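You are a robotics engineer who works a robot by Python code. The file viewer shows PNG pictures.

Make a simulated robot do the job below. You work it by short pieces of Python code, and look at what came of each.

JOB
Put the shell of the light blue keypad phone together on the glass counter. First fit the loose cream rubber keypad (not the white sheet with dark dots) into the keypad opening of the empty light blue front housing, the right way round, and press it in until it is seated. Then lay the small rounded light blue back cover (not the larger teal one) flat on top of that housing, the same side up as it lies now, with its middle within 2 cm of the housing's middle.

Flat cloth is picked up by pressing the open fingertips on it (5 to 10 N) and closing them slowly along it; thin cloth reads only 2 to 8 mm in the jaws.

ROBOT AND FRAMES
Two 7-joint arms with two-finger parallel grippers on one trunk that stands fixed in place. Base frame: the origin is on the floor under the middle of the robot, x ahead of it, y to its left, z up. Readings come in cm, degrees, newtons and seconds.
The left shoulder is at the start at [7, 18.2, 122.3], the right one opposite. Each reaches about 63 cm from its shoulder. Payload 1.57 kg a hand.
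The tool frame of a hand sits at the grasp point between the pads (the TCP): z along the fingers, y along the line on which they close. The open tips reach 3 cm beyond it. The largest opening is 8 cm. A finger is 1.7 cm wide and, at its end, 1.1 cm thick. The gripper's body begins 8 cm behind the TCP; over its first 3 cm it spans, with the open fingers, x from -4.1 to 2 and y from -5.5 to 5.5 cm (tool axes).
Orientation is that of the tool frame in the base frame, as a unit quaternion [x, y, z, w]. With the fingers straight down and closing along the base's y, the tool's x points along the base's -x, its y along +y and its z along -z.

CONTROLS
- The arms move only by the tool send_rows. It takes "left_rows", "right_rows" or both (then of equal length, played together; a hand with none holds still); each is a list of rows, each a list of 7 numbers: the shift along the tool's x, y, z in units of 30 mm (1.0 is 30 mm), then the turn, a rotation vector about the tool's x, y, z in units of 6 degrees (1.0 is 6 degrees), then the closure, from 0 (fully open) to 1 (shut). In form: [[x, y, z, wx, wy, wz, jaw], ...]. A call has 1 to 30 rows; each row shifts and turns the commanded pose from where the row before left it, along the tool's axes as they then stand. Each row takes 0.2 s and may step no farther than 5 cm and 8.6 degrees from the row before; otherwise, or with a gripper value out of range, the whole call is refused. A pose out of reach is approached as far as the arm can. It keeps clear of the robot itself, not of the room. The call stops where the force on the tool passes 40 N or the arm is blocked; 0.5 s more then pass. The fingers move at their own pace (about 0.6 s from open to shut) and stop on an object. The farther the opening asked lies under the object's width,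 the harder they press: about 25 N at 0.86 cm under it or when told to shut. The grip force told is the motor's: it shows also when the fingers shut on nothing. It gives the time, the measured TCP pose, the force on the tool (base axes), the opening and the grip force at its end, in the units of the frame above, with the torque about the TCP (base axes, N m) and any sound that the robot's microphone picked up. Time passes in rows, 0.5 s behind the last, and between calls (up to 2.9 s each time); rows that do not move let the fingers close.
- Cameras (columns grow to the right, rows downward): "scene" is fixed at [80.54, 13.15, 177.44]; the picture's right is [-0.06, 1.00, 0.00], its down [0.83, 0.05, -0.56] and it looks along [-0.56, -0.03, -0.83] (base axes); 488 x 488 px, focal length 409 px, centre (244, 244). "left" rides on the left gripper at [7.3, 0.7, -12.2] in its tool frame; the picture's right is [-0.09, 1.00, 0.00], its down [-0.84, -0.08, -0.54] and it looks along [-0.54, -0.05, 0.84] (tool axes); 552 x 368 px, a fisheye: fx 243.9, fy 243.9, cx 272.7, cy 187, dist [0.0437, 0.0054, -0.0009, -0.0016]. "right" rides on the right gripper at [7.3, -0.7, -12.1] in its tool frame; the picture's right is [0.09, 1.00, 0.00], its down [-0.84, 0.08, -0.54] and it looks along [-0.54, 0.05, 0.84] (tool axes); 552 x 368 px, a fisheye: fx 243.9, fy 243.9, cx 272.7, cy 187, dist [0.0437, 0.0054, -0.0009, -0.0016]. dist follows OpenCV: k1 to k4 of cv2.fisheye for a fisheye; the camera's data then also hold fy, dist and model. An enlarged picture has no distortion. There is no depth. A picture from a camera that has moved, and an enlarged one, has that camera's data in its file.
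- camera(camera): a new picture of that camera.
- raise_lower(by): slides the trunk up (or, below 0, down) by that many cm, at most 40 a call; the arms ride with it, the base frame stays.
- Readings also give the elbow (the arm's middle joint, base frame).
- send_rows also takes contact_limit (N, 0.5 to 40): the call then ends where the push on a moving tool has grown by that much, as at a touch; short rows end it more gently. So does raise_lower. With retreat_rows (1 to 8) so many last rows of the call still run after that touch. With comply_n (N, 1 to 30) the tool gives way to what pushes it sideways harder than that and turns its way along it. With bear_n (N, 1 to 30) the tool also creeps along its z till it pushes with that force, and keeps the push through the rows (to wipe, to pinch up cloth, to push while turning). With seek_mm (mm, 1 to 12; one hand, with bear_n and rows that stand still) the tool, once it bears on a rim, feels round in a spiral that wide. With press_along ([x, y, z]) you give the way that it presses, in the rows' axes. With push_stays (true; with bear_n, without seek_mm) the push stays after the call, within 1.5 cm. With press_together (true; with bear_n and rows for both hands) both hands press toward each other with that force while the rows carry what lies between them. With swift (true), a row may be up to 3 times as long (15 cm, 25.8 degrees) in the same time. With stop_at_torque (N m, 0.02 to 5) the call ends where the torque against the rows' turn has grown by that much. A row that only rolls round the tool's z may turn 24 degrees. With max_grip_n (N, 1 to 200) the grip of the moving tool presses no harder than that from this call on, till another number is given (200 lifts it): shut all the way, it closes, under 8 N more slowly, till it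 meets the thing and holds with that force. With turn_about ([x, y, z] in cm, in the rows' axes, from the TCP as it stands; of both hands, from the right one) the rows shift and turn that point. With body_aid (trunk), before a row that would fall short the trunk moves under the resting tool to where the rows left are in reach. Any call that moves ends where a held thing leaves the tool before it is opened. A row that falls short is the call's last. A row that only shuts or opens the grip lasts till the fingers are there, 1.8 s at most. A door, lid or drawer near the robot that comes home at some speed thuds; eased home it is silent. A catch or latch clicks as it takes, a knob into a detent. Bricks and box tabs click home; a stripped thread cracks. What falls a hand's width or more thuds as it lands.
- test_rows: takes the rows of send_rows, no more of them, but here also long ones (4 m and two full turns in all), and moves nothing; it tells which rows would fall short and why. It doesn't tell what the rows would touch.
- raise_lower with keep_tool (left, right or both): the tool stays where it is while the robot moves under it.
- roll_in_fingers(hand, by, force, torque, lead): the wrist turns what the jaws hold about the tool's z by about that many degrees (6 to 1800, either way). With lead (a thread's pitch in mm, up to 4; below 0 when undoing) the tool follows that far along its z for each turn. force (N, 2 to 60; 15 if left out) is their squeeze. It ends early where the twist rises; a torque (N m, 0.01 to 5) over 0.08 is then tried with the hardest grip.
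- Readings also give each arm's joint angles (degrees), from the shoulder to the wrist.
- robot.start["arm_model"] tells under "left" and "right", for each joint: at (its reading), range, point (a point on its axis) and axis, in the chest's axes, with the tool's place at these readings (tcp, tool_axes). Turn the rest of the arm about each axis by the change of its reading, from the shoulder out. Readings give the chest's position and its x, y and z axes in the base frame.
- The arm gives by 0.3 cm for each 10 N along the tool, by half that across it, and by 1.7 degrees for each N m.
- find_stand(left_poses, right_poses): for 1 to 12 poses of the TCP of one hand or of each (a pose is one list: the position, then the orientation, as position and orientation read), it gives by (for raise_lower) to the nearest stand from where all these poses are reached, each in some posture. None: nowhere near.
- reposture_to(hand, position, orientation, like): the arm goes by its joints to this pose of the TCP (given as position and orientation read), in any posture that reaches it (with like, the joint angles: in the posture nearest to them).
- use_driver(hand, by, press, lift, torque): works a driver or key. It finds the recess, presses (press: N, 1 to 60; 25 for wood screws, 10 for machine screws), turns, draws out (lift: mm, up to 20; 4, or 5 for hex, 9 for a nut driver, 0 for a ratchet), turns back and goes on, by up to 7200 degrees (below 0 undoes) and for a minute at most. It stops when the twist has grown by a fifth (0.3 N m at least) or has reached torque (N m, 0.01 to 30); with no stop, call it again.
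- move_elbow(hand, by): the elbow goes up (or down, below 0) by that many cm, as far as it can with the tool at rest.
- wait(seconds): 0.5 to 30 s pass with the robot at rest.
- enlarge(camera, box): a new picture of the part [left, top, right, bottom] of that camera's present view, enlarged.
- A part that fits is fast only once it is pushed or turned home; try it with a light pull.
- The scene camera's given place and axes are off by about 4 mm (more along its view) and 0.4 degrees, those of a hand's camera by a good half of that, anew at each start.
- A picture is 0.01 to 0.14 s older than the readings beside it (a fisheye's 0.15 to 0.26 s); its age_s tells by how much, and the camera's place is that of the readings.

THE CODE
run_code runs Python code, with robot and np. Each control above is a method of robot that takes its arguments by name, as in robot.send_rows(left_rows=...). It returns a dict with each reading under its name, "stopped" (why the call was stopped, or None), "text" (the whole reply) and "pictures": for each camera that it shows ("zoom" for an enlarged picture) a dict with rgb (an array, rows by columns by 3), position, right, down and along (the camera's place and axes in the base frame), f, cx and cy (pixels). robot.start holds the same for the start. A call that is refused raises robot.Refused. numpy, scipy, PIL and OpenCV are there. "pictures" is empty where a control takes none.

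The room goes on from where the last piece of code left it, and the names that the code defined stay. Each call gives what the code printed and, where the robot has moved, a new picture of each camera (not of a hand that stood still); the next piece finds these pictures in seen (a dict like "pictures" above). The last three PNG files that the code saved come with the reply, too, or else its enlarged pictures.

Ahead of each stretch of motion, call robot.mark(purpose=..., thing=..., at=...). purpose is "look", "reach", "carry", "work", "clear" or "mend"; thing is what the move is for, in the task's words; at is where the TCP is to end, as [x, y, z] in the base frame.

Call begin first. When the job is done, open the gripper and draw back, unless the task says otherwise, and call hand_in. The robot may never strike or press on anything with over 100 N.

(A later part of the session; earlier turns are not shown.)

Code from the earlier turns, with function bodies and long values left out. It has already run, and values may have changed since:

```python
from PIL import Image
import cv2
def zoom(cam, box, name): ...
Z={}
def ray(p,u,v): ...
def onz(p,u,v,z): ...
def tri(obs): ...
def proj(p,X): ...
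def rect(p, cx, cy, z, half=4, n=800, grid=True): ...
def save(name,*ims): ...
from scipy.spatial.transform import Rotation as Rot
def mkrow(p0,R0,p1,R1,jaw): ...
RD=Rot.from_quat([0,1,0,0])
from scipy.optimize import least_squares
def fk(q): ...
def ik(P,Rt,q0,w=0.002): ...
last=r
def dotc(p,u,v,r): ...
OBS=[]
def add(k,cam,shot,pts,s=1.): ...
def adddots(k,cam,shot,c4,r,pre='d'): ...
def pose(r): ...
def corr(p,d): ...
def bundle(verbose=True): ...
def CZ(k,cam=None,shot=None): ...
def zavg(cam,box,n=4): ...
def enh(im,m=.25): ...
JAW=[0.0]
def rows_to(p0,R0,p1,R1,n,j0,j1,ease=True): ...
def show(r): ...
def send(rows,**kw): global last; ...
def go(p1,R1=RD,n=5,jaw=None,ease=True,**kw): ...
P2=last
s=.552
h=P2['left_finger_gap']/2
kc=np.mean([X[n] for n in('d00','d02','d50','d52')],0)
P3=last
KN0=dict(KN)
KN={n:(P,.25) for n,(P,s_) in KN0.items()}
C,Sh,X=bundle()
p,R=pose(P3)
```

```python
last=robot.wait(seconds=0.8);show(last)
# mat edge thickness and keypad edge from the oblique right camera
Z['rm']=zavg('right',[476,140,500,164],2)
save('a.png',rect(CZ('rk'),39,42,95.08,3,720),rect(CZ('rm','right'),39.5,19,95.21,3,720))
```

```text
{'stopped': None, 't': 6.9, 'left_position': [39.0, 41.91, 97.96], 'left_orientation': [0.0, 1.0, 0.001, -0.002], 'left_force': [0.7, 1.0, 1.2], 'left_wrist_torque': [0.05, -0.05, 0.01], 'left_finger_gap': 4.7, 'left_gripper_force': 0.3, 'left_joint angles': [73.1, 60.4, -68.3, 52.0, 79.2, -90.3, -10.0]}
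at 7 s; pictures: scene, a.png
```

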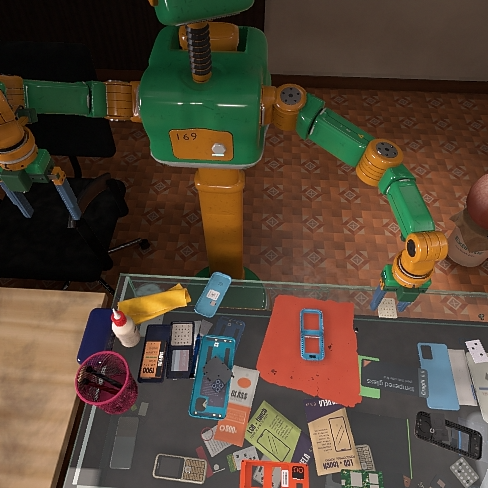

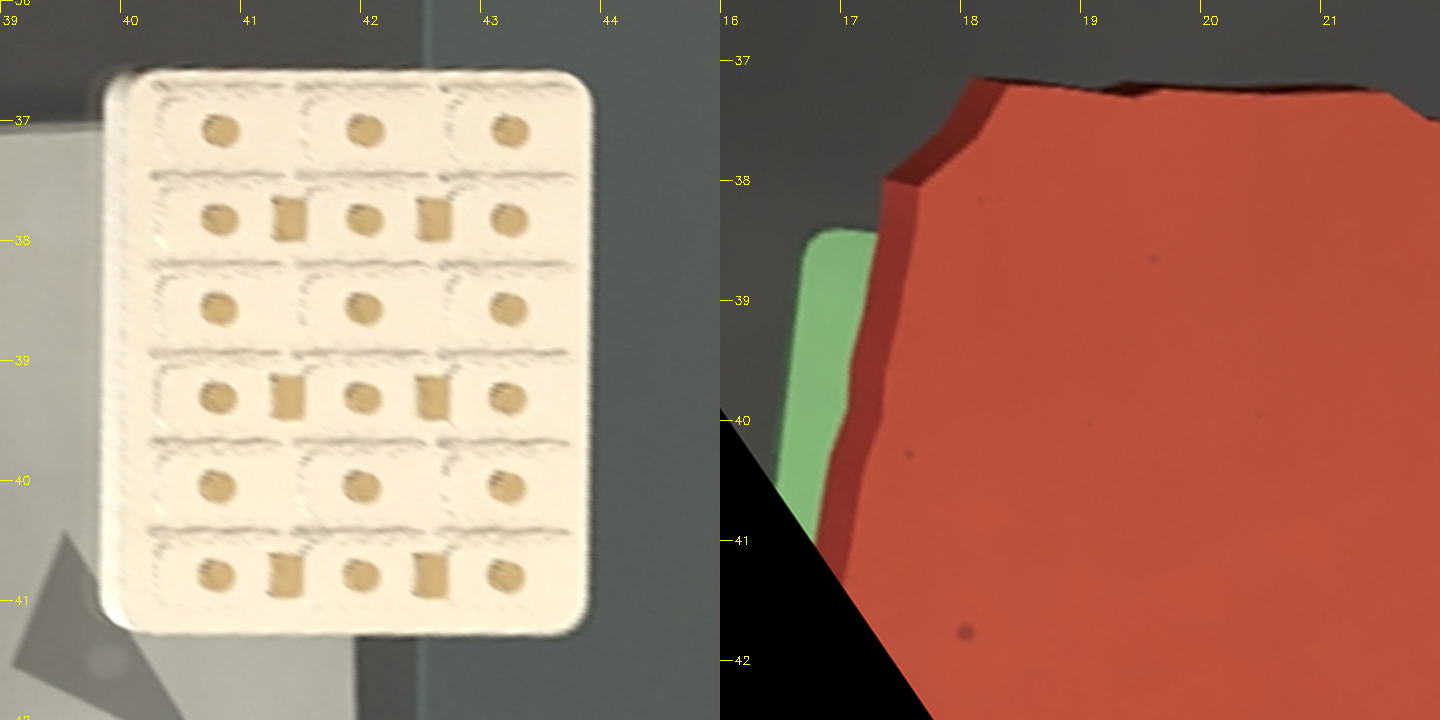

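```python
send([[0,0,0,0,0,0,0.62]]*3,max_grip_n=6)
P4=last
Z['lk4']=zavg('left',[225,112,335,222],2)
Z['sk4']=zavg('scene',[362,280,418,336],2)
Z['rk4']=zavg('right',[519,152,549,182],2)
save('a.png',*[cv2.resize(Z[k]['rgb'],(640,640),interpolation=cv2.INTER_CUBIC) for k in ['lk4','sk4','rk4']])
```

```text
{'stopped': None, 't': 8.2, 'left_position': [38.93, 41.88, 97.88], 'left_orientation': [-0.001, 1.0, 0.0, 0.002], 'left_force': [0.1, 0.1, 0.3], 'left_wrist_torque': [0.05, 0.0, 0.02], 'left_finger_gap': 3.85, 'left_gripper_force': 6.8, 'left_joint angles': [72.8, 60.8, -68.1, 52.7, 79.4, -90.0, -9.7]}
["left joints allow a turn about the tool's z of: [160.0, -180.0]"]
at 8 s; pictures: scene, left, a.png
```

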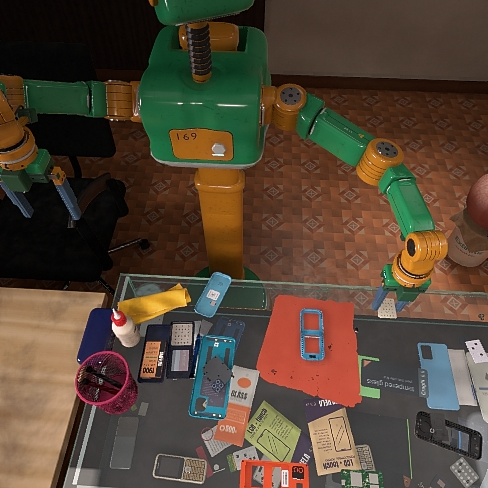

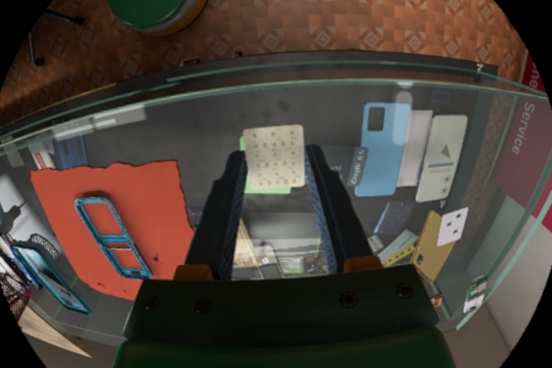

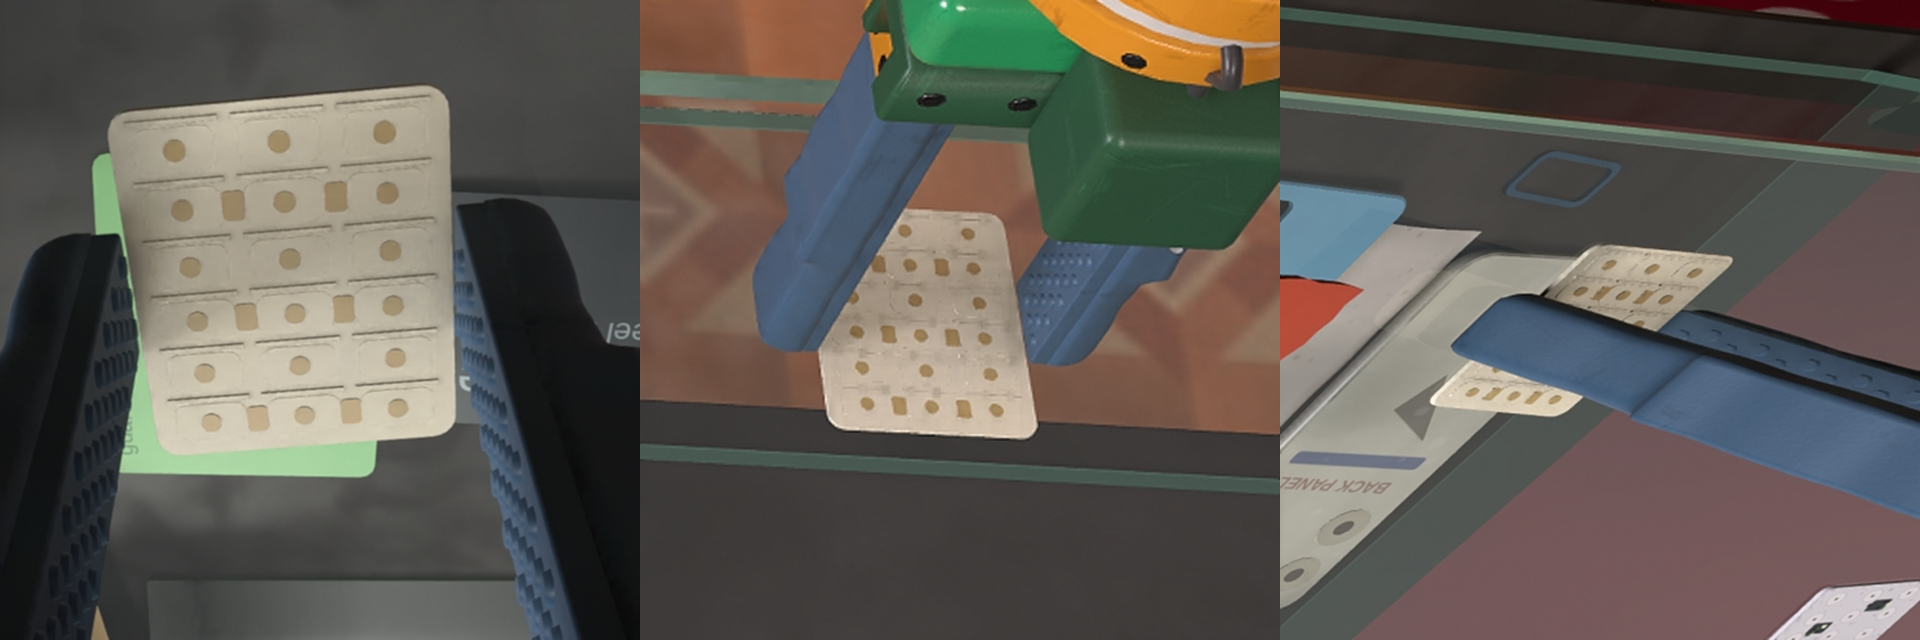

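```python
from math import comb
def bez(ctrl,n,R0,R1,j0,j1,jr=(0,.7),rr=(0.1,.85)):
    ctrl=np.array(ctrl,float);d=len(ctrl)-1
    T=np.linspace(0,1,400)[:,None];B=sum(comb(d,i)*T**i*(1-T)**(d-i)*ctrl[i] for i in range(d+1))
    L=np.r_[0,np.cumsum(np.linalg.norm(np.diff(B,axis=0),axis=1))];rv=(R0.inv()*R1).as_rotvec()
    rows=[];p,R=ctrl[0],R0
    for i in range(1,n+1):
        t=i/n;s=(1-np.cos(np.pi*t))/2
        pn=np.array([np.interp(s*L[-1],L,B[:,k]) for k in range(3)])
        a=np.clip((t-rr[0])/(rr[1]-rr[0]),0,1);Rn=R0*Rot.from_rotvec(rv*(1-np.cos(np.pi*a))/2)
        j=j0+(j1-j0)*np.clip((t-jr[0])/(jr[1]-jr[0]),0,1)
        rows.append([float(a) for a in mkrow(p,R,pn,Rn,j)]);p,R=pn,Rn
    return rows
p0,R0=pose(last);tg=np.array([43.18,25.4,99.4])
rows=bez([p0,p0+[0,0,4.5],tg+[0,0,3.5],tg],14,R0,RD,.62,.62)
t=robot.test_rows(left_rows=rows)['text'];print(t)
if 'fall short' not in t or 'no ' in t.lower():
    robot.mark(purpose='carry',thing='cream rubber keypad',at=[43.18,25.4,98.75])
    send(rows)
    P5=last
    Z['l5']=zavg('left',[215,100,345,230],2)
    Z['s5']=zavg('scene',[280,298,348,366],2)
    Z['r5']=zavg('right',[468,158,516,206],2)
    for k in ['l5','s5','r5']: Image.fromarray(Z[k]['rgb']).resize((1000,1000),Image.LANCZOS).save(k+'.png')
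```

```text
every row is in reach
{'stopped': None, 't': 11.9, 'left_position': [43.1, 25.33, 99.62], 'left_orientation': [0.004, 1.0, -0.003, -0.002], 'left_force': [-0.1, 0.1, -0.7], 'left_wrist_torque': [0.02, 0.0, -0.01], 'left_finger_gap': 3.85, 'left_gripper_force': 6.6, 'left_joint angles': [74.3, 44.1, -66.8, 71.9, 75.8, -97.8, 24.2]}
["left joints allow a turn about the tool's z of: [190.0, -150.0]"]
at 12 s; pictures: scene, left, l5.png, s5.png, r5.png
```

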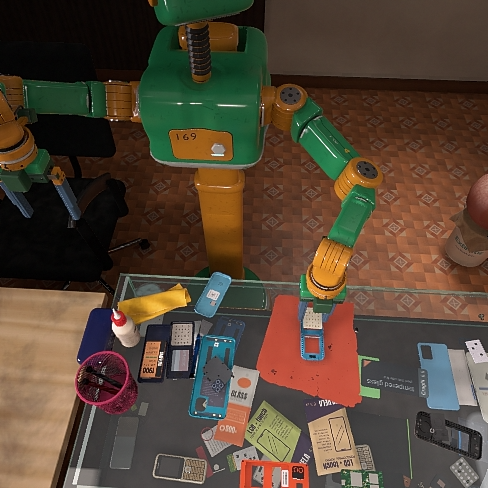

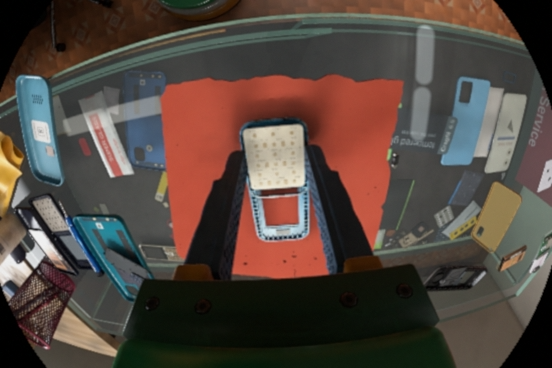

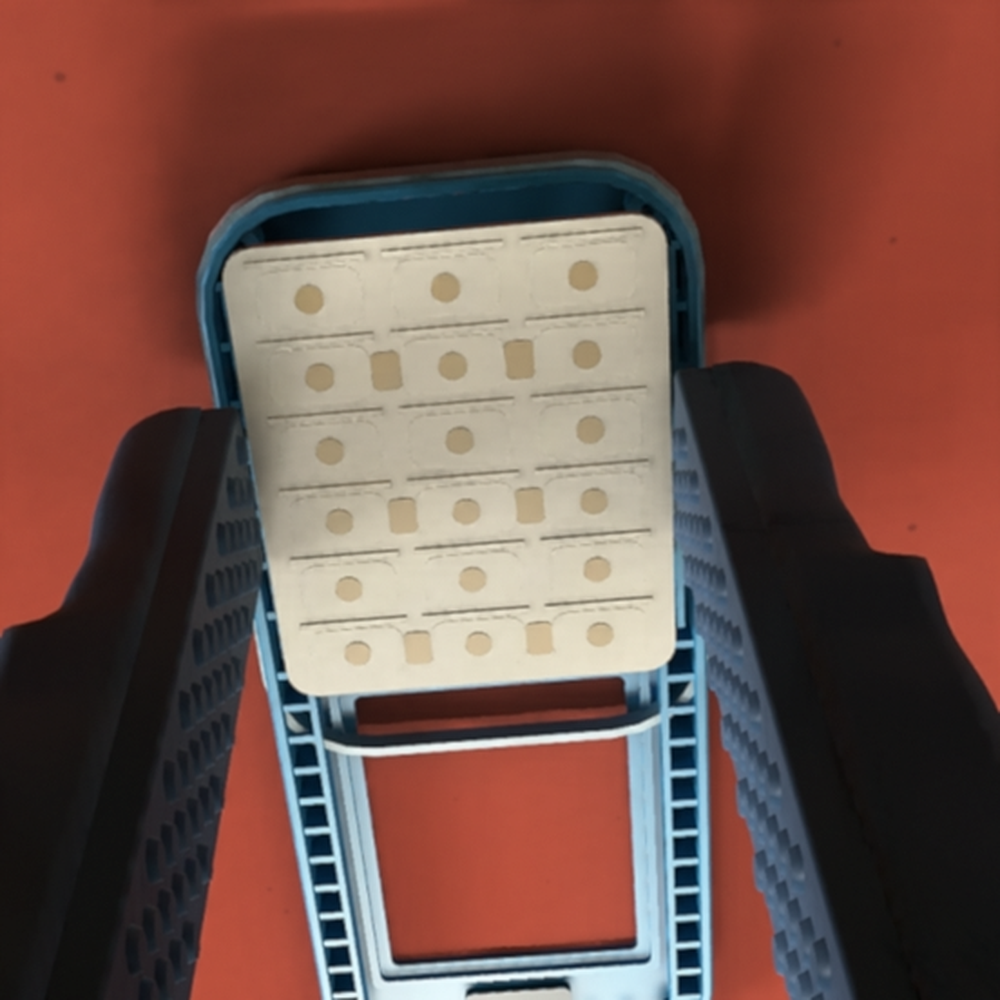

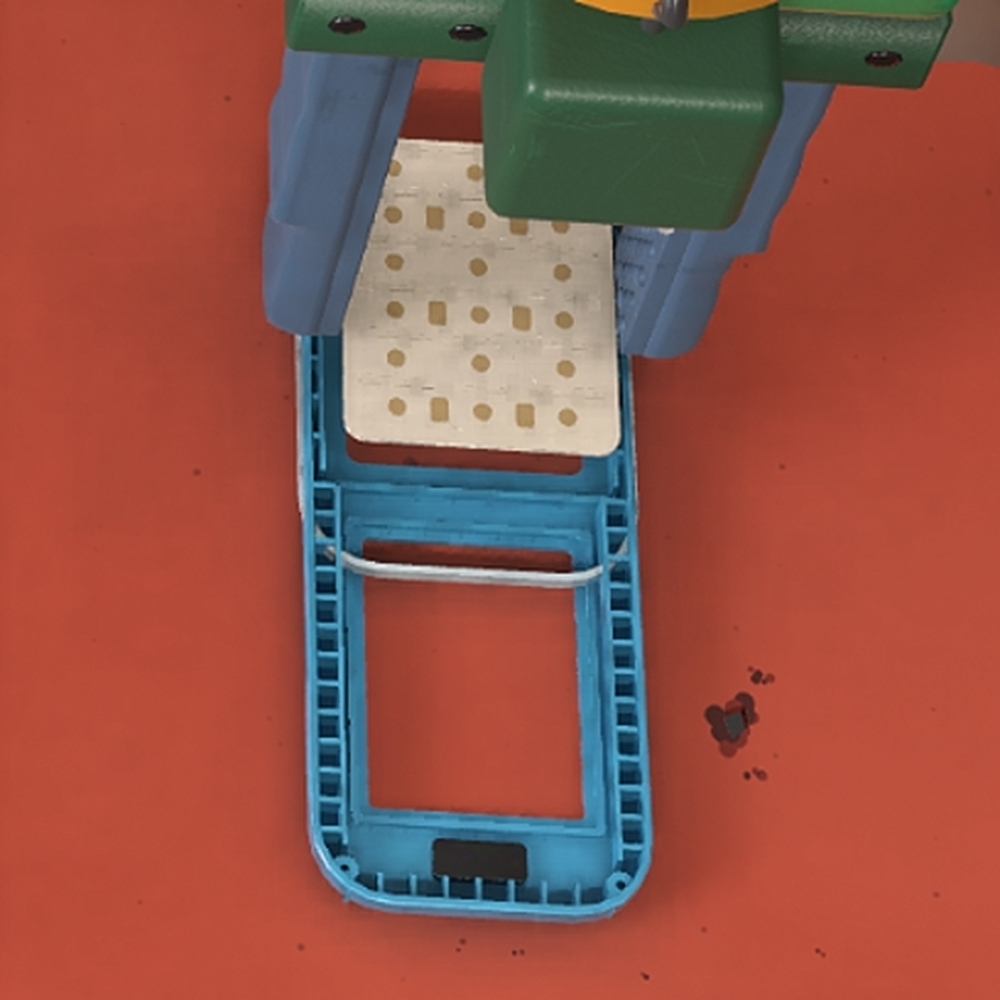

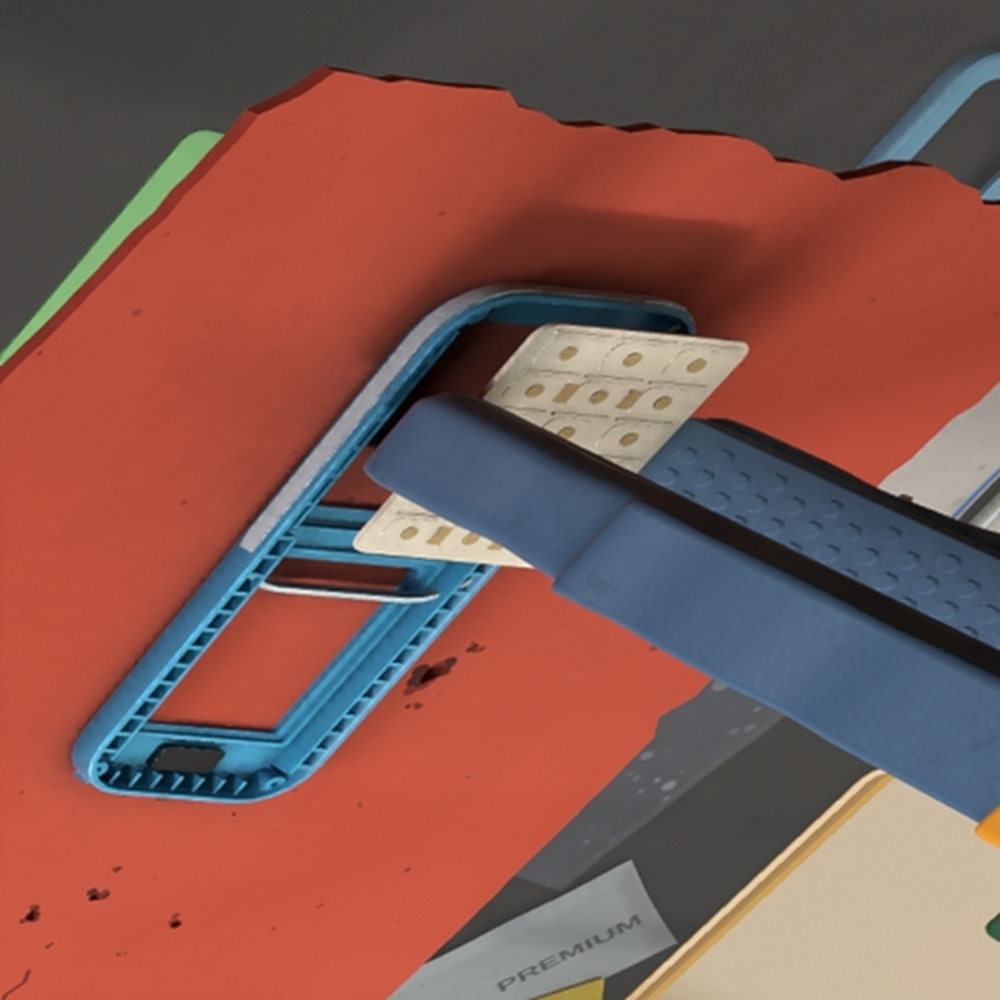

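```python
def adddl(k,cam,shot,pts,r):
    s=Z[k]['rgb'].shape[0]/1000
    for n,(u,v) in pts.items(): OBS.append((k,cam,shot,n,*dotc(Z[k],u*s,v*s,r)))
adddl('l5','left',5,dict(e00=(309,299),e02=(583,275),e10=(319,377),e11=(452,366),e22=(590,429),e50=(357,653),e52=(599,633)),13)
adddl('s5','scene',None,dict(e10=(393,215),e11=(477,220),e22=(562,272),e50=(397,406),e52=(568,417)),8)
adddl('r5','right',15,dict(e00=(568,353),e02=(697,365),e10=(534,390),e11=(598,396),e22=(628,439),e50=(408,532)),8)
def spot(p,u,v,r=5):
    g=p['rgb'][...,0].astype(float)
    for _ in range(3):
        u0,v0=int(round(u)),int(round(v));w=g[v0-r:v0+r+1,u0-r:u0+r+1];d=np.median(w)-w
        m=np.clip(d-.35*d.max(),0,None);yy,xx=np.mgrid[v0-r:v0+r+1,u0-r:u0+r+1];u,v=(m*xx).sum()/m.sum(),(m*yy).sum()/m.sum()
    return u+.5,v+.5
for uv in [(59,76),(911,527),(892,240)]:
    P=onz(CZ('l5','left',5),uv[0]*.552,uv[1]*.552,95.21);print(P,proj(CZ('s5','scene'),P)/.488,proj(CZ('r5','right'),P)/.552)
for uv in [(197,472),(462,945),(645,975),(820,952)]:
    P=onz(CZ('s5','scene'),uv[0]*.488,uv[1]*.488,95.21);print(P,proj(CZ('l5','left',5),P)/.552,proj(CZ('r5','right'),P)/.552)
add('l5','left',5,dict(w0=(393,963),w1=(637,946)),.552)
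add('s5','scene',None,dict(w0=(370,807),w1=(584,819)),.488)
for k,cam,sh,uv in [('l5','left',5,(59,76)),('s5','scene',None,(228,98)),('r5','right',15,(441,213))]:
    s=Z[k]['rgb'].shape[0]/1000;OBS.append((k,cam,sh,'dm1',*spot(Z[k],uv[0]*s,uv[1]*s)))
C,Sh,X=bundle()
```

```text
[39.47 22.33 95.21] [[247.49 101.02]] [[448.94 224.18]]
[44.86 30.21 95.21] [[801.51 468.46]] [[631.76 521.86]]
[41.74 29.9  95.21] [[765.91 267.75]] [[748.54 375.14]]
[45.41 21.52 95.21] [[102.24 639.98]] [[178.4  509.17]]
[52.12 25.09 95.21] [[ 482.02 1062.49]] [[124.66 800.95]]
[52.39 27.58 95.21] [[ 677.66 1064.59]] [[230.03 820.36]]
[51.93 29.99 95.21] [[ 869.17 1025.1 ]] [[355.93 811.83]]
{'scene': array([ 0.15,  0.09,  0.85,  0.6 , -0.1 , -0.08]), 'left': array([-0.28, -0.2 ,  0.07, -0.06,  0.2 , -0.17]), 'right': array([ 0.05, -0.01,  0.23, -0.08, -0.05, -0.31])} {0: array([ 0.01, -0.  , -0.  ,  0.  ,  0.01, -0.04]), 1: array([-0.01, -0.01,  0.12,  0.01,  0.03,  0.03]), 2: array([ 0.03,  0.01, -0.16, -0.02,  0.03,  0.  ]), 3: array([ 0.04,  0.03,  0.02, -0.03,  0.04,  0.  ]), 5: array([-0.11, -0.02, -0.02,  0.03, -0.12, -0.01]), 15: array([-0.  ,  0.01,  0.01, -0.05, -0.02,  0.02])}
d00 [37.09 40.81 95.12] [('k', 0.2), ('lk', 0.3), ('lk1', 0.5), ('rk', 0.2), ('lk2', 1.0), ('lk3', 0.1), ('rk3', 0.1)]
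d02 [37.08 43.23 95.11] [('k', 0.3), ('lk', 0.3), ('lk1', 0.5), ('rk', 0.2), ('lk2', 1.2), ('lk3', 0.2), ('rk3', 0.2)]
d20 [38.57 40.82 95.11] [('k', 0.1), ('lk', 0.1), ('lk1', 0.3), ('rk', 0.0), ('lk2', 0.5), ('lk3', 0.1)]
d22 [38.56 43.23 95.11] [('k', 0.3), ('lk', 0.2), ('lk1', 0.3), ('rk', 0.0), ('lk2', 0.7), ('lk3', 0.1)]
d50 [40.79 40.82 95.11] [('k', 0.1), ('lk', 0.3), ('lk1', 0.4), ('rk', 0.2), ('lk2', 1.0), ('lk3', 0.2), ('rk3', 0.2)]
d52 [40.79 43.23 95.11] [('k', 0.2), ('lk', 0.2), ('lk1', 0.4), ('rk', 0.2), ('lk2', 1.0), ('lk3', 0.2)]
dm1 [39.44 22.15 95.19] [('l5', 0.4), ('s5', 2.7), ('r5', 0.9)]
e00 [41.19 24.29 96.69] [('l5', 0.1), ('r5', 0.2)]
e02 [41.21 26.71 96.68] [('l5', 0.1), ('r5', 0.2)]
e10 [41.93 24.29 96.69] [('l5', 0.1), ('s5', 0.4), ('r5', 0.2)]
e11 [41.94 25.5  96.68] [('l5', 0.1), ('s5', 0.4), ('r5', 0.2)]
e22 [42.68 26.7  96.67] [('l5', 0.1), ('s5', 0.3), ('r5', 0.1)]
e50 [44.89 24.27 96.66] [('l5', 0.2), ('s5', 0.5), ('r5', 0.6)]
e52 [44.9  26.68 96.66] [('l5', 0.1), ('s5', 0.2)]
f0 [ 38.02  38.09 101.56] [('lf1', 0.1)]
f1 [ 39.6   38.09 101.63] [('lf1', 0.6), ('sf1', 0.8)]
f2 [ 38.01  46.28 101.53] [('lf1', 0.5), ('sf1', 0.6)]
f3 [ 39.57  46.24 101.6 ] [('lf1', 0.4), ('sf1', 0.5)]
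g0 [38.15 39.58 95.41] [('lk2', 0.0)]
g1 [39.73 39.59 95.36] [('lk2', 0.5), ('sk2', 0.8)]
g2 [38.12 44.49 95.41] [('lk2', 0.8), ('sk2', 1.4)]
g3 [39.76 44.45 95.41] [('lk2', 0.4), ('sk2', 0.6)]
i1 [39.72 39.55 95.  ] [('lk3', 0.6), ('sk3', 1.0)]
i2 [38.14 44.42 95.01] [('lk3', 0.2), ('sk3', 0.7), ('rk3', 0.7)]
i3 [39.74 44.38 95.05] [('lk3', 0.4), ('sk3', 0.7)]
m0 [42.23 23.87 95.26] [('h2', 0.2), ('lh2', 0.4), ('lh1', 0.4)]
o0 [41.33 23.74 95.33] [('h2', 0.6), ('lh2', 0.4), ('lh1', 0.3)]
o1 [41.34 27.09 95.32] [('h2', 0.4), ('lh2', 0.2), ('rh', 0.4)]
o2 [45.2  23.72 95.34] [('h2', 0.5), ('lh2', 0.4), ('lh1', 0.7)]
o3 [45.2  27.09 95.34] [('h2', 0.2), ('lh2', 0.2), ('rh', 0.2)]
w0 [50.24 23.97 95.23] [('l5', 0.5), ('s5', 0.6)]
w1 [50.23 26.94 95.24] [('l5', 0.8), ('s5', 1.1)]
at 12 s; pictures: none, as the robot has not moved
```

```python
import inspect
SHS=np.array([.15,.15,.15,.25,.25,.25])
def bundle(verbose=True,only=None):
    names=sorted({o[3] for o in OBS});shots=sorted({o[2] for o in OBS if o[2] is not None})
    X0=[tri([(Z[o[0]],o[4],o[5]) for o in OBS if o[3]==n])[0] if n not in KN else KN[n][0] for n in names]
    sig={'scene':[.4,.4,.8,.4,.4,.4],'left':[.2,.2,.3,.25,.25,.25],'right':[.2,.2,.3,.25,.25,.25]};cams=list(sig)
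    ns=len(shots);keys={}
    for i,o in enumerate(OBS): keys.setdefault(o[:3],[]).append(i)
    idx=np.array([names.index(o[3]) for o in OBS]);UV=np.array([o[4:] for o in OBS]);Wt=np.array([.6 if o[3][0] in 'de' else 1.5 for o in OBS])[:,None]
    def un(x): return {c:x[6*i:6*i+6] for i,c in enumerate(cams)},{s:x[18+6*i:24+6*i] for i,s in enumerate(shots)},x[18+6*ns:].reshape(-1,3)
    def f(x):
        C,Sh,X=un(x);E=np.zeros_like(UV)
        for (k,c,s),ii in keys.items(): E[ii]=proj(corr(Z[k],C[c]+(Sh[s] if s is not None else 0)),X[idx[ii]])-UV[ii]
        res=[(E/Wt).ravel()]+[C[c]/sig[c] for c in cams]+[Sh[s]/SHS for s in shots]+[(X[names.index(n)]-P)/sg for n,(P,sg) in KN.items()]
        return np.concatenate(res)
    r=least_squares(f,np.r_[np.zeros(18+6*ns),np.ravel(X0)],loss='soft_l1',f_scale=2)
    C,Sh,X=un(r.x);X=dict(zip(names,X))
    if verbose:
        print(C,Sh)
        for n in names:
            if only is None or n.startswith(only): print(n,X[n],[ (o[0],round(float(np.hypot(*r.fun[2*i:2*i+2])),1)) for i,o in enumerate(OBS) if o[3]==n])
    return C,Sh,X
def addspot(n,P,views,r=5):
    for k,cam,sh,uv in views:
        s=Z[k]['rgb'].shape[0]/1000
        u,v=proj(CZ(k,cam,sh),P)[0] if uv is None else np.array(uv)*s
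        N=Z[k]['rgb'].shape[0]
        if r+4<u<N-r-4 and r+4<v<N-r-4: OBS.append((k,cam,sh,n,*spot(Z[k],u,v,r)))
def sP(u,v): return onz(CZ('s5','scene'),u*.488,v*.488,95.23)
addspot('dm1',X['dm1'],[('rh','right',None,None)])
addspot('dm2',sP(782,467),[('l5','left',5,(911,527)),('s5','scene',None,(782,467)),('lh2','left',0,(899,528)),('lh1','left',1,((1070-552)/.552,244/.552))])
addspot('dm3',sP(197,472),[('s5','scene',None,(197,472)),('r5','right',15,(183,502)),('rh','right',None,(211,477)),('lh2','left',0,(184,619)),('lh1','left',1,((721-552)/.552,292/.552))])
addspot('dm4',None,[('l5','left',5,(892,240)),('h2','scene',None,(966,334)),('lh2','left',0,(833,309))])
addspot('dm5',sP(645,975),[('s5','scene',None,(645,975)),('r5','right',15,(233,814)),('rh','right',None,(260,766))])
C,Sh,X=bundle(only=('dm','e','o','w','m'))
ec=np.mean([X[n] for n in('e00','e02','e50','e52')],0);oc=np.mean([X['o%d'%i] for i in range(4)],0)
def yaw(a,b,c,d):
    v=c+d-a-b;w=b+d-a-c;return np.degrees((np.arctan2(v[1],v[0])+np.arctan2(-w[0],w[1]))/2)
print(ec,oc,oc-ec,yaw(X['e00'],X['e02'],X['e50'],X['e52']),yaw(*[X['o%d'%i] for i in range(4)]),yaw(X['o0'],X['o1'],X['w0'],X['w1']))
print(Z['l5']['position'],robot.camera(camera='left')['pictures']['left']['position'])
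```

```text
{'scene': array([-0.32,  0.09,  1.13,  0.52,  0.23, -0.23]), 'left': array([-0.19, -0.22,  0.13, -0.17,  0.06, -0.06]), 'right': array([-0.03,  0.02, -0.15,  0.07, -0.27, -0.22])} {0: array([ 0.05, -0.03,  0.04,  0.05,  0.04, -0.04]), 1: array([-0.1 , -0.05,  0.15, -0.  ,  0.23,  0.08]), 2: array([ 0.01, -0.  , -0.23, -0.05,  0.03, -0.02]), 3: array([ 0.02,  0.02,  0.02, -0.02,  0.07, -0.01]), 5: array([-0.08, -0.04,  0.02, -0.13, -0.36, -0.06]), 15: array([ 0.  ,  0.08, -0.03,  0.05, -0.09,  0.08])}
dm1 [39.49 22.17 95.17] [('l5', 0.5), ('s5', 2.5), ('r5', 2.3), ('rh', 0.2)]
dm2 [44.87 30.01 95.18] [('l5', 0.6), ('s5', 0.6), ('lh2', 0.2), ('lh1', 0.7)]
dm3 [45.47 21.62 95.17] [('s5', 0.2), ('r5', 0.4), ('rh', 0.8), ('lh2', 0.3), ('lh1', 0.1)]
dm4 [41.75 29.69 95.18] [('l5', 1.4), ('h2', 1.1), ('lh2', 0.2)]
dm5 [52.24 27.77 94.84] [('s5', 3.2), ('r5', 1.7), ('rh', 1.8)]
e00 [41.25 24.32 96.68] [('l5', 0.2), ('r5', 0.3)]
e02 [41.26 26.72 96.68] [('l5', 0.1), ('r5', 0.2)]
e10 [41.99 24.31 96.67] [('l5', 0.2), ('s5', 1.1), ('r5', 0.5)]
e11 [41.99 25.51 96.67] [('l5', 0.2), ('s5', 1.1), ('r5', 0.5)]
e22 [42.74 26.71 96.66] [('l5', 0.3), ('s5', 1.5), ('r5', 0.8)]
e50 [44.95 24.27 96.64] [('l5', 0.3), ('s5', 2.3), ('r5', 1.8)]
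e52 [44.95 26.69 96.66] [('l5', 0.7), ('s5', 1.3)]
m0 [42.24 23.92 95.16] [('h2', 0.2), ('lh2', 0.1), ('lh1', 0.2)]
o0 [41.35 23.79 95.24] [('h2', 0.7), ('lh2', 0.8), ('lh1', 0.5)]
o1 [41.36 27.14 95.26] [('h2', 0.1), ('lh2', 0.1), ('rh', 0.2)]
o2 [45.21 23.76 95.25] [('h2', 0.5), ('lh2', 0.0), ('lh1', 0.7)]
o3 [45.21 27.13 95.28] [('h2', 0.1), ('lh2', 0.1), ('rh', 0.3)]
w0 [50.28 23.96 95.26] [('l5', 0.1), ('s5', 0.1)]
w1 [50.27 26.93 95.26] [('l5', 0.2), ('s5', 0.2)]
[43.1  25.5  96.67] [43.28 25.45 95.26] [ 0.18 -0.04 -1.41] -0.3658206794421765 -0.20893338849759377 -0.0779358128042135
[ 35.95  26.46 111.76] [ 35.95  26.46 111.76]
at 12 s; pictures: none, as the robot has not moved
```

```python
cr=[]
for o in OBS:
    if o[3].startswith('dm'):
        im=cv2.getRectSubPix(Z[o[0]]['rgb'],(25,25),(o[4]-.5,o[5]-.5));im=cv2.resize(im,(100,100),interpolation=cv2.INTER_CUBIC);cv2.circle(im,(50,50),16,(255,255,0),1);cv2.putText(im,o[3]+o[0],(1,10),0,.35,(255,255,255));cr.append(im)
save('b.png',*cr)
OBS=[o for o in OBS if o[3]!='dm5']
C,Sh,X=bundle(only=('dm','e','o','w','m'))
ec=np.mean([X[n] for n in('e00','e02','e50','e52')],0);oc=np.mean([X['o%d'%i] for i in range(4)],0)
print(ec,oc,oc-ec,yaw(X['e00'],X['e02'],X['e50'],X['e52']),yaw(*[X['o%d'%i] for i in range(4)]),yaw(X['o0'],X['o1'],X['w0'],X['w1']))
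ims=[]
for k,cam,sh in [('l5','left',5),('h2','scene',None)]:
    im=rect(CZ(k,cam,sh),43.7,25.4,oc[2]+.48,3.5,840)
    a=lambda x,y:(int((y-25.4+3.5)*120),int((x-43.7+3.5)*120))
    cv2.rectangle(im,a(ec[0]-2.35,ec[1]-1.94),a(ec[0]+2.33,ec[1]+1.94),(0,255,0),1);ims.append(im)
save('a.png',*ims)
```

```text
{'scene': array([-0.32,  0.12,  0.77,  0.63,  0.17, -0.08]), 'left': array([-0.17, -0.2 ,  0.03, -0.16, -0.06, -0.1 ]), 'right': array([ 0.  , -0.02,  0.07,  0.  , -0.14, -0.24])} {0: array([ 0.05, -0.03, -0.04,  0.05,  0.05, -0.04]), 1: array([-0.06, -0.05,  0.17,  0.  ,  0.14,  0.07]), 2: array([ 0.02, -0.01, -0.2 , -0.04,  0.02, -0.  ]), 3: array([ 0.02,  0.01,  0.06, -0.01,  0.05,  0.01]), 5: array([-0.13, -0.03,  0.01, -0.16, -0.4 , -0.14]), 15: array([-0.1 ,  0.04,  0.02, -0.16,  0.03, -0.02])}
dm1 [39.48 22.08 95.24] [('l5', 0.4), ('s5', 1.7), ('r5', 1.1), ('rh', 0.3)]
dm2 [44.87 29.95 95.23] [('l5', 0.7), ('s5', 0.7), ('lh2', 0.3), ('lh1', 0.6)]
dm3 [45.44 21.54 95.26] [('s5', 1.2), ('r5', 1.4), ('rh', 0.3), ('lh2', 0.5), ('lh1', 0.2)]
dm4 [41.74 29.62 95.23] [('l5', 1.1), ('h2', 1.0), ('lh2', 0.1)]
e00 [41.24 24.23 96.74] [('l5', 0.1), ('r5', 0.3)]
e02 [41.25 26.65 96.74] [('l5', 0.2), ('r5', 0.3)]
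e10 [41.97 24.23 96.74] [('l5', 0.2), ('s5', 1.1), ('r5', 0.5)]
e11 [41.98 25.44 96.74] [('l5', 0.3), ('s5', 1.1), ('r5', 0.5)]
e22 [42.73 26.63 96.73] [('l5', 0.4), ('s5', 1.1), ('r5', 0.3)]
e50 [44.94 24.2  96.73] [('l5', 0.4), ('s5', 1.2), ('r5', 1.0)]
e52 [44.94 26.61 96.72] [('l5', 0.6), ('s5', 1.1)]
m0 [42.22 23.83 95.23] [('h2', 0.1), ('lh2', 0.1), ('lh1', 0.2)]
o0 [41.32 23.7  95.3 ] [('h2', 0.7), ('lh2', 0.8), ('lh1', 0.5)]
o1 [41.34 27.06 95.31] [('h2', 0.1), ('lh2', 0.1), ('rh', 0.2)]
o2 [45.2  23.67 95.31] [('h2', 0.5), ('lh2', 0.1), ('lh1', 0.8)]
o3 [45.2  27.05 95.33] [('h2', 0.2), ('lh2', 0.1), ('rh', 0.3)]
w0 [50.29 23.87 95.32] [('l5', 0.1), ('s5', 0.1)]
w1 [50.28 26.84 95.31] [('l5', 0.3), ('s5', 0.4)]
[43.09 25.42 96.73] [43.27 25.37 95.31] [ 0.17 -0.05 -1.42] -0.4048463201660123 -0.2553625673384724 -0.13072125698818976
at 12 s; pictures: b.png, a.png
```

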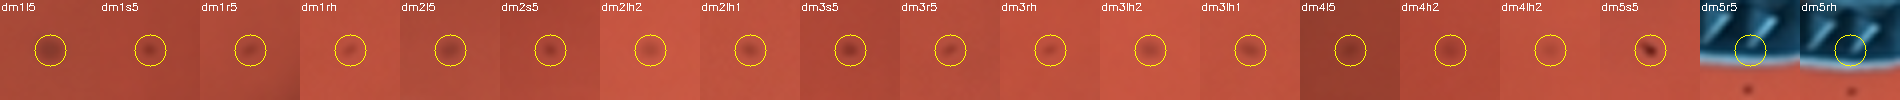

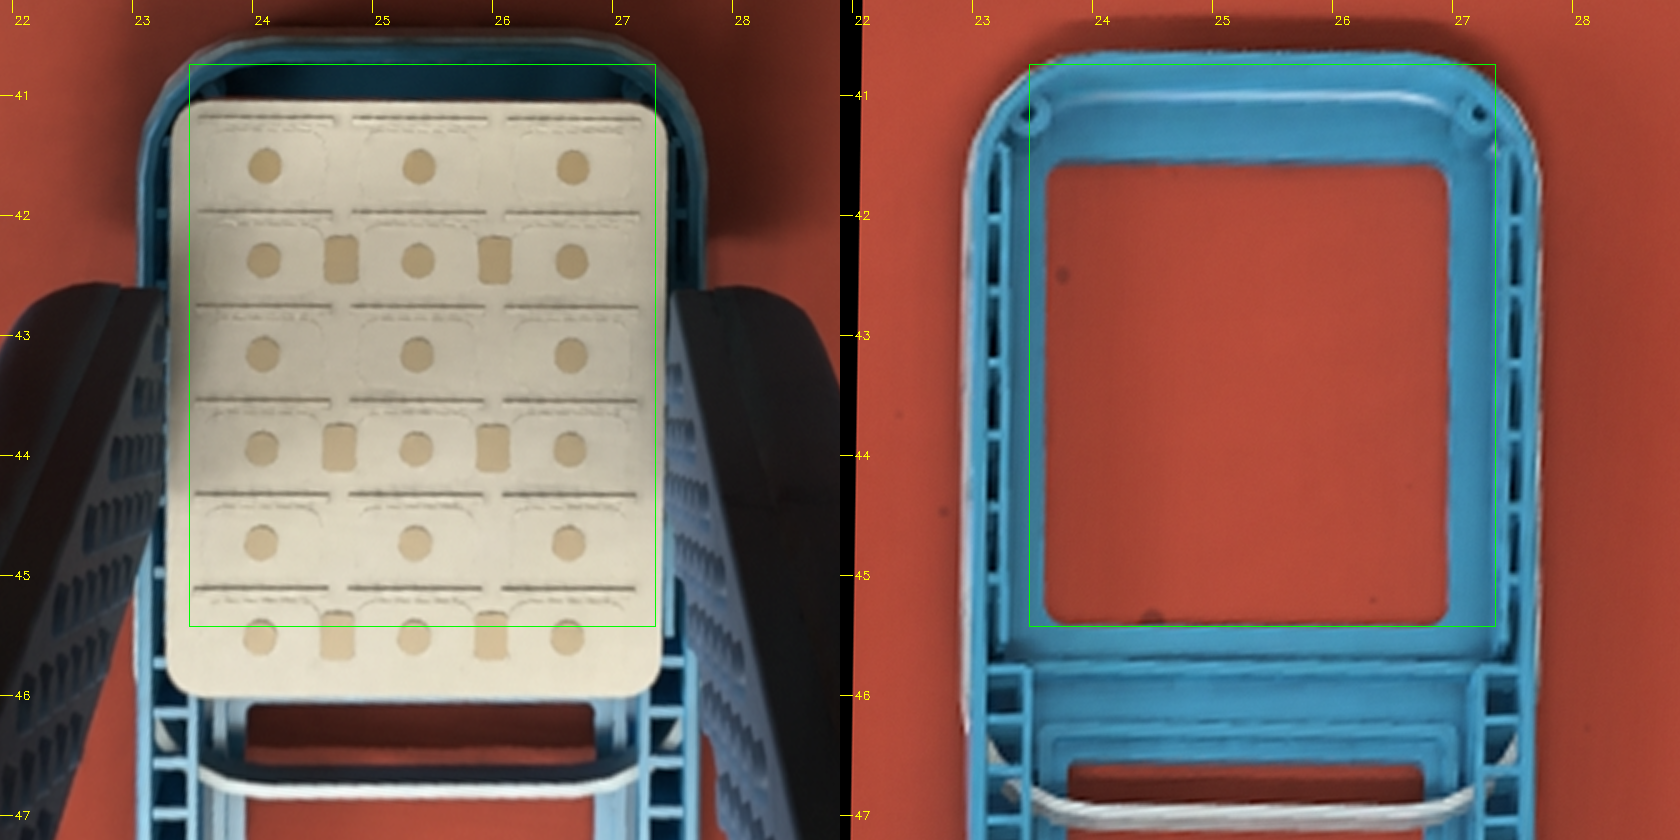

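```python
def rel(d,dyaw=0,n=3,jaw=None,ease=False,**kw):
    p0,R0=pose(last)
    return send(rows_to(p0,R0,p0+np.array(d),Rot.from_euler('z',dyaw,degrees=True)*R0,n,JAW[0],JAW[0] if jaw is None else jaw,ease),**kw)
rel([.15,-.05,-.62],.25,n=4)
P6=last
def three(i):
    Z[f'l{i}']=zavg('left',[215,100,345,230],2)
    Z[f's{i}']=zavg('scene',[280,298,348,366],2)
    Z[f'r{i}']=zavg('right',[468,158,516,206],2)
    for k in [f'l{i}',f's{i}',f'r{i}']: Image.fromarray(Z[k]['rgb']).resize((1000,1000),Image.LANCZOS).save(k+'.png')
three(6)
```

```text
{'stopped': None, 't': 13.0, 'left_position': [43.21, 25.55, 98.94], 'left_orientation': [-0.001, 1.0, -0.002, -0.004], 'left_force': [1.2, 0.6, 0.6], 'left_wrist_torque': [0.03, -0.01, -0.01], 'left_finger_gap': 3.85, 'left_gripper_force': 7.3, 'left_joint angles': [73.7, 43.5, -67.0, 70.6, 75.3, -96.9, 24.0]}
["left joints allow a turn about the tool's z of: [190.0, -150.0]"]
at 13 s; pictures: scene, left, l6.png, s6.png, r6.png
```

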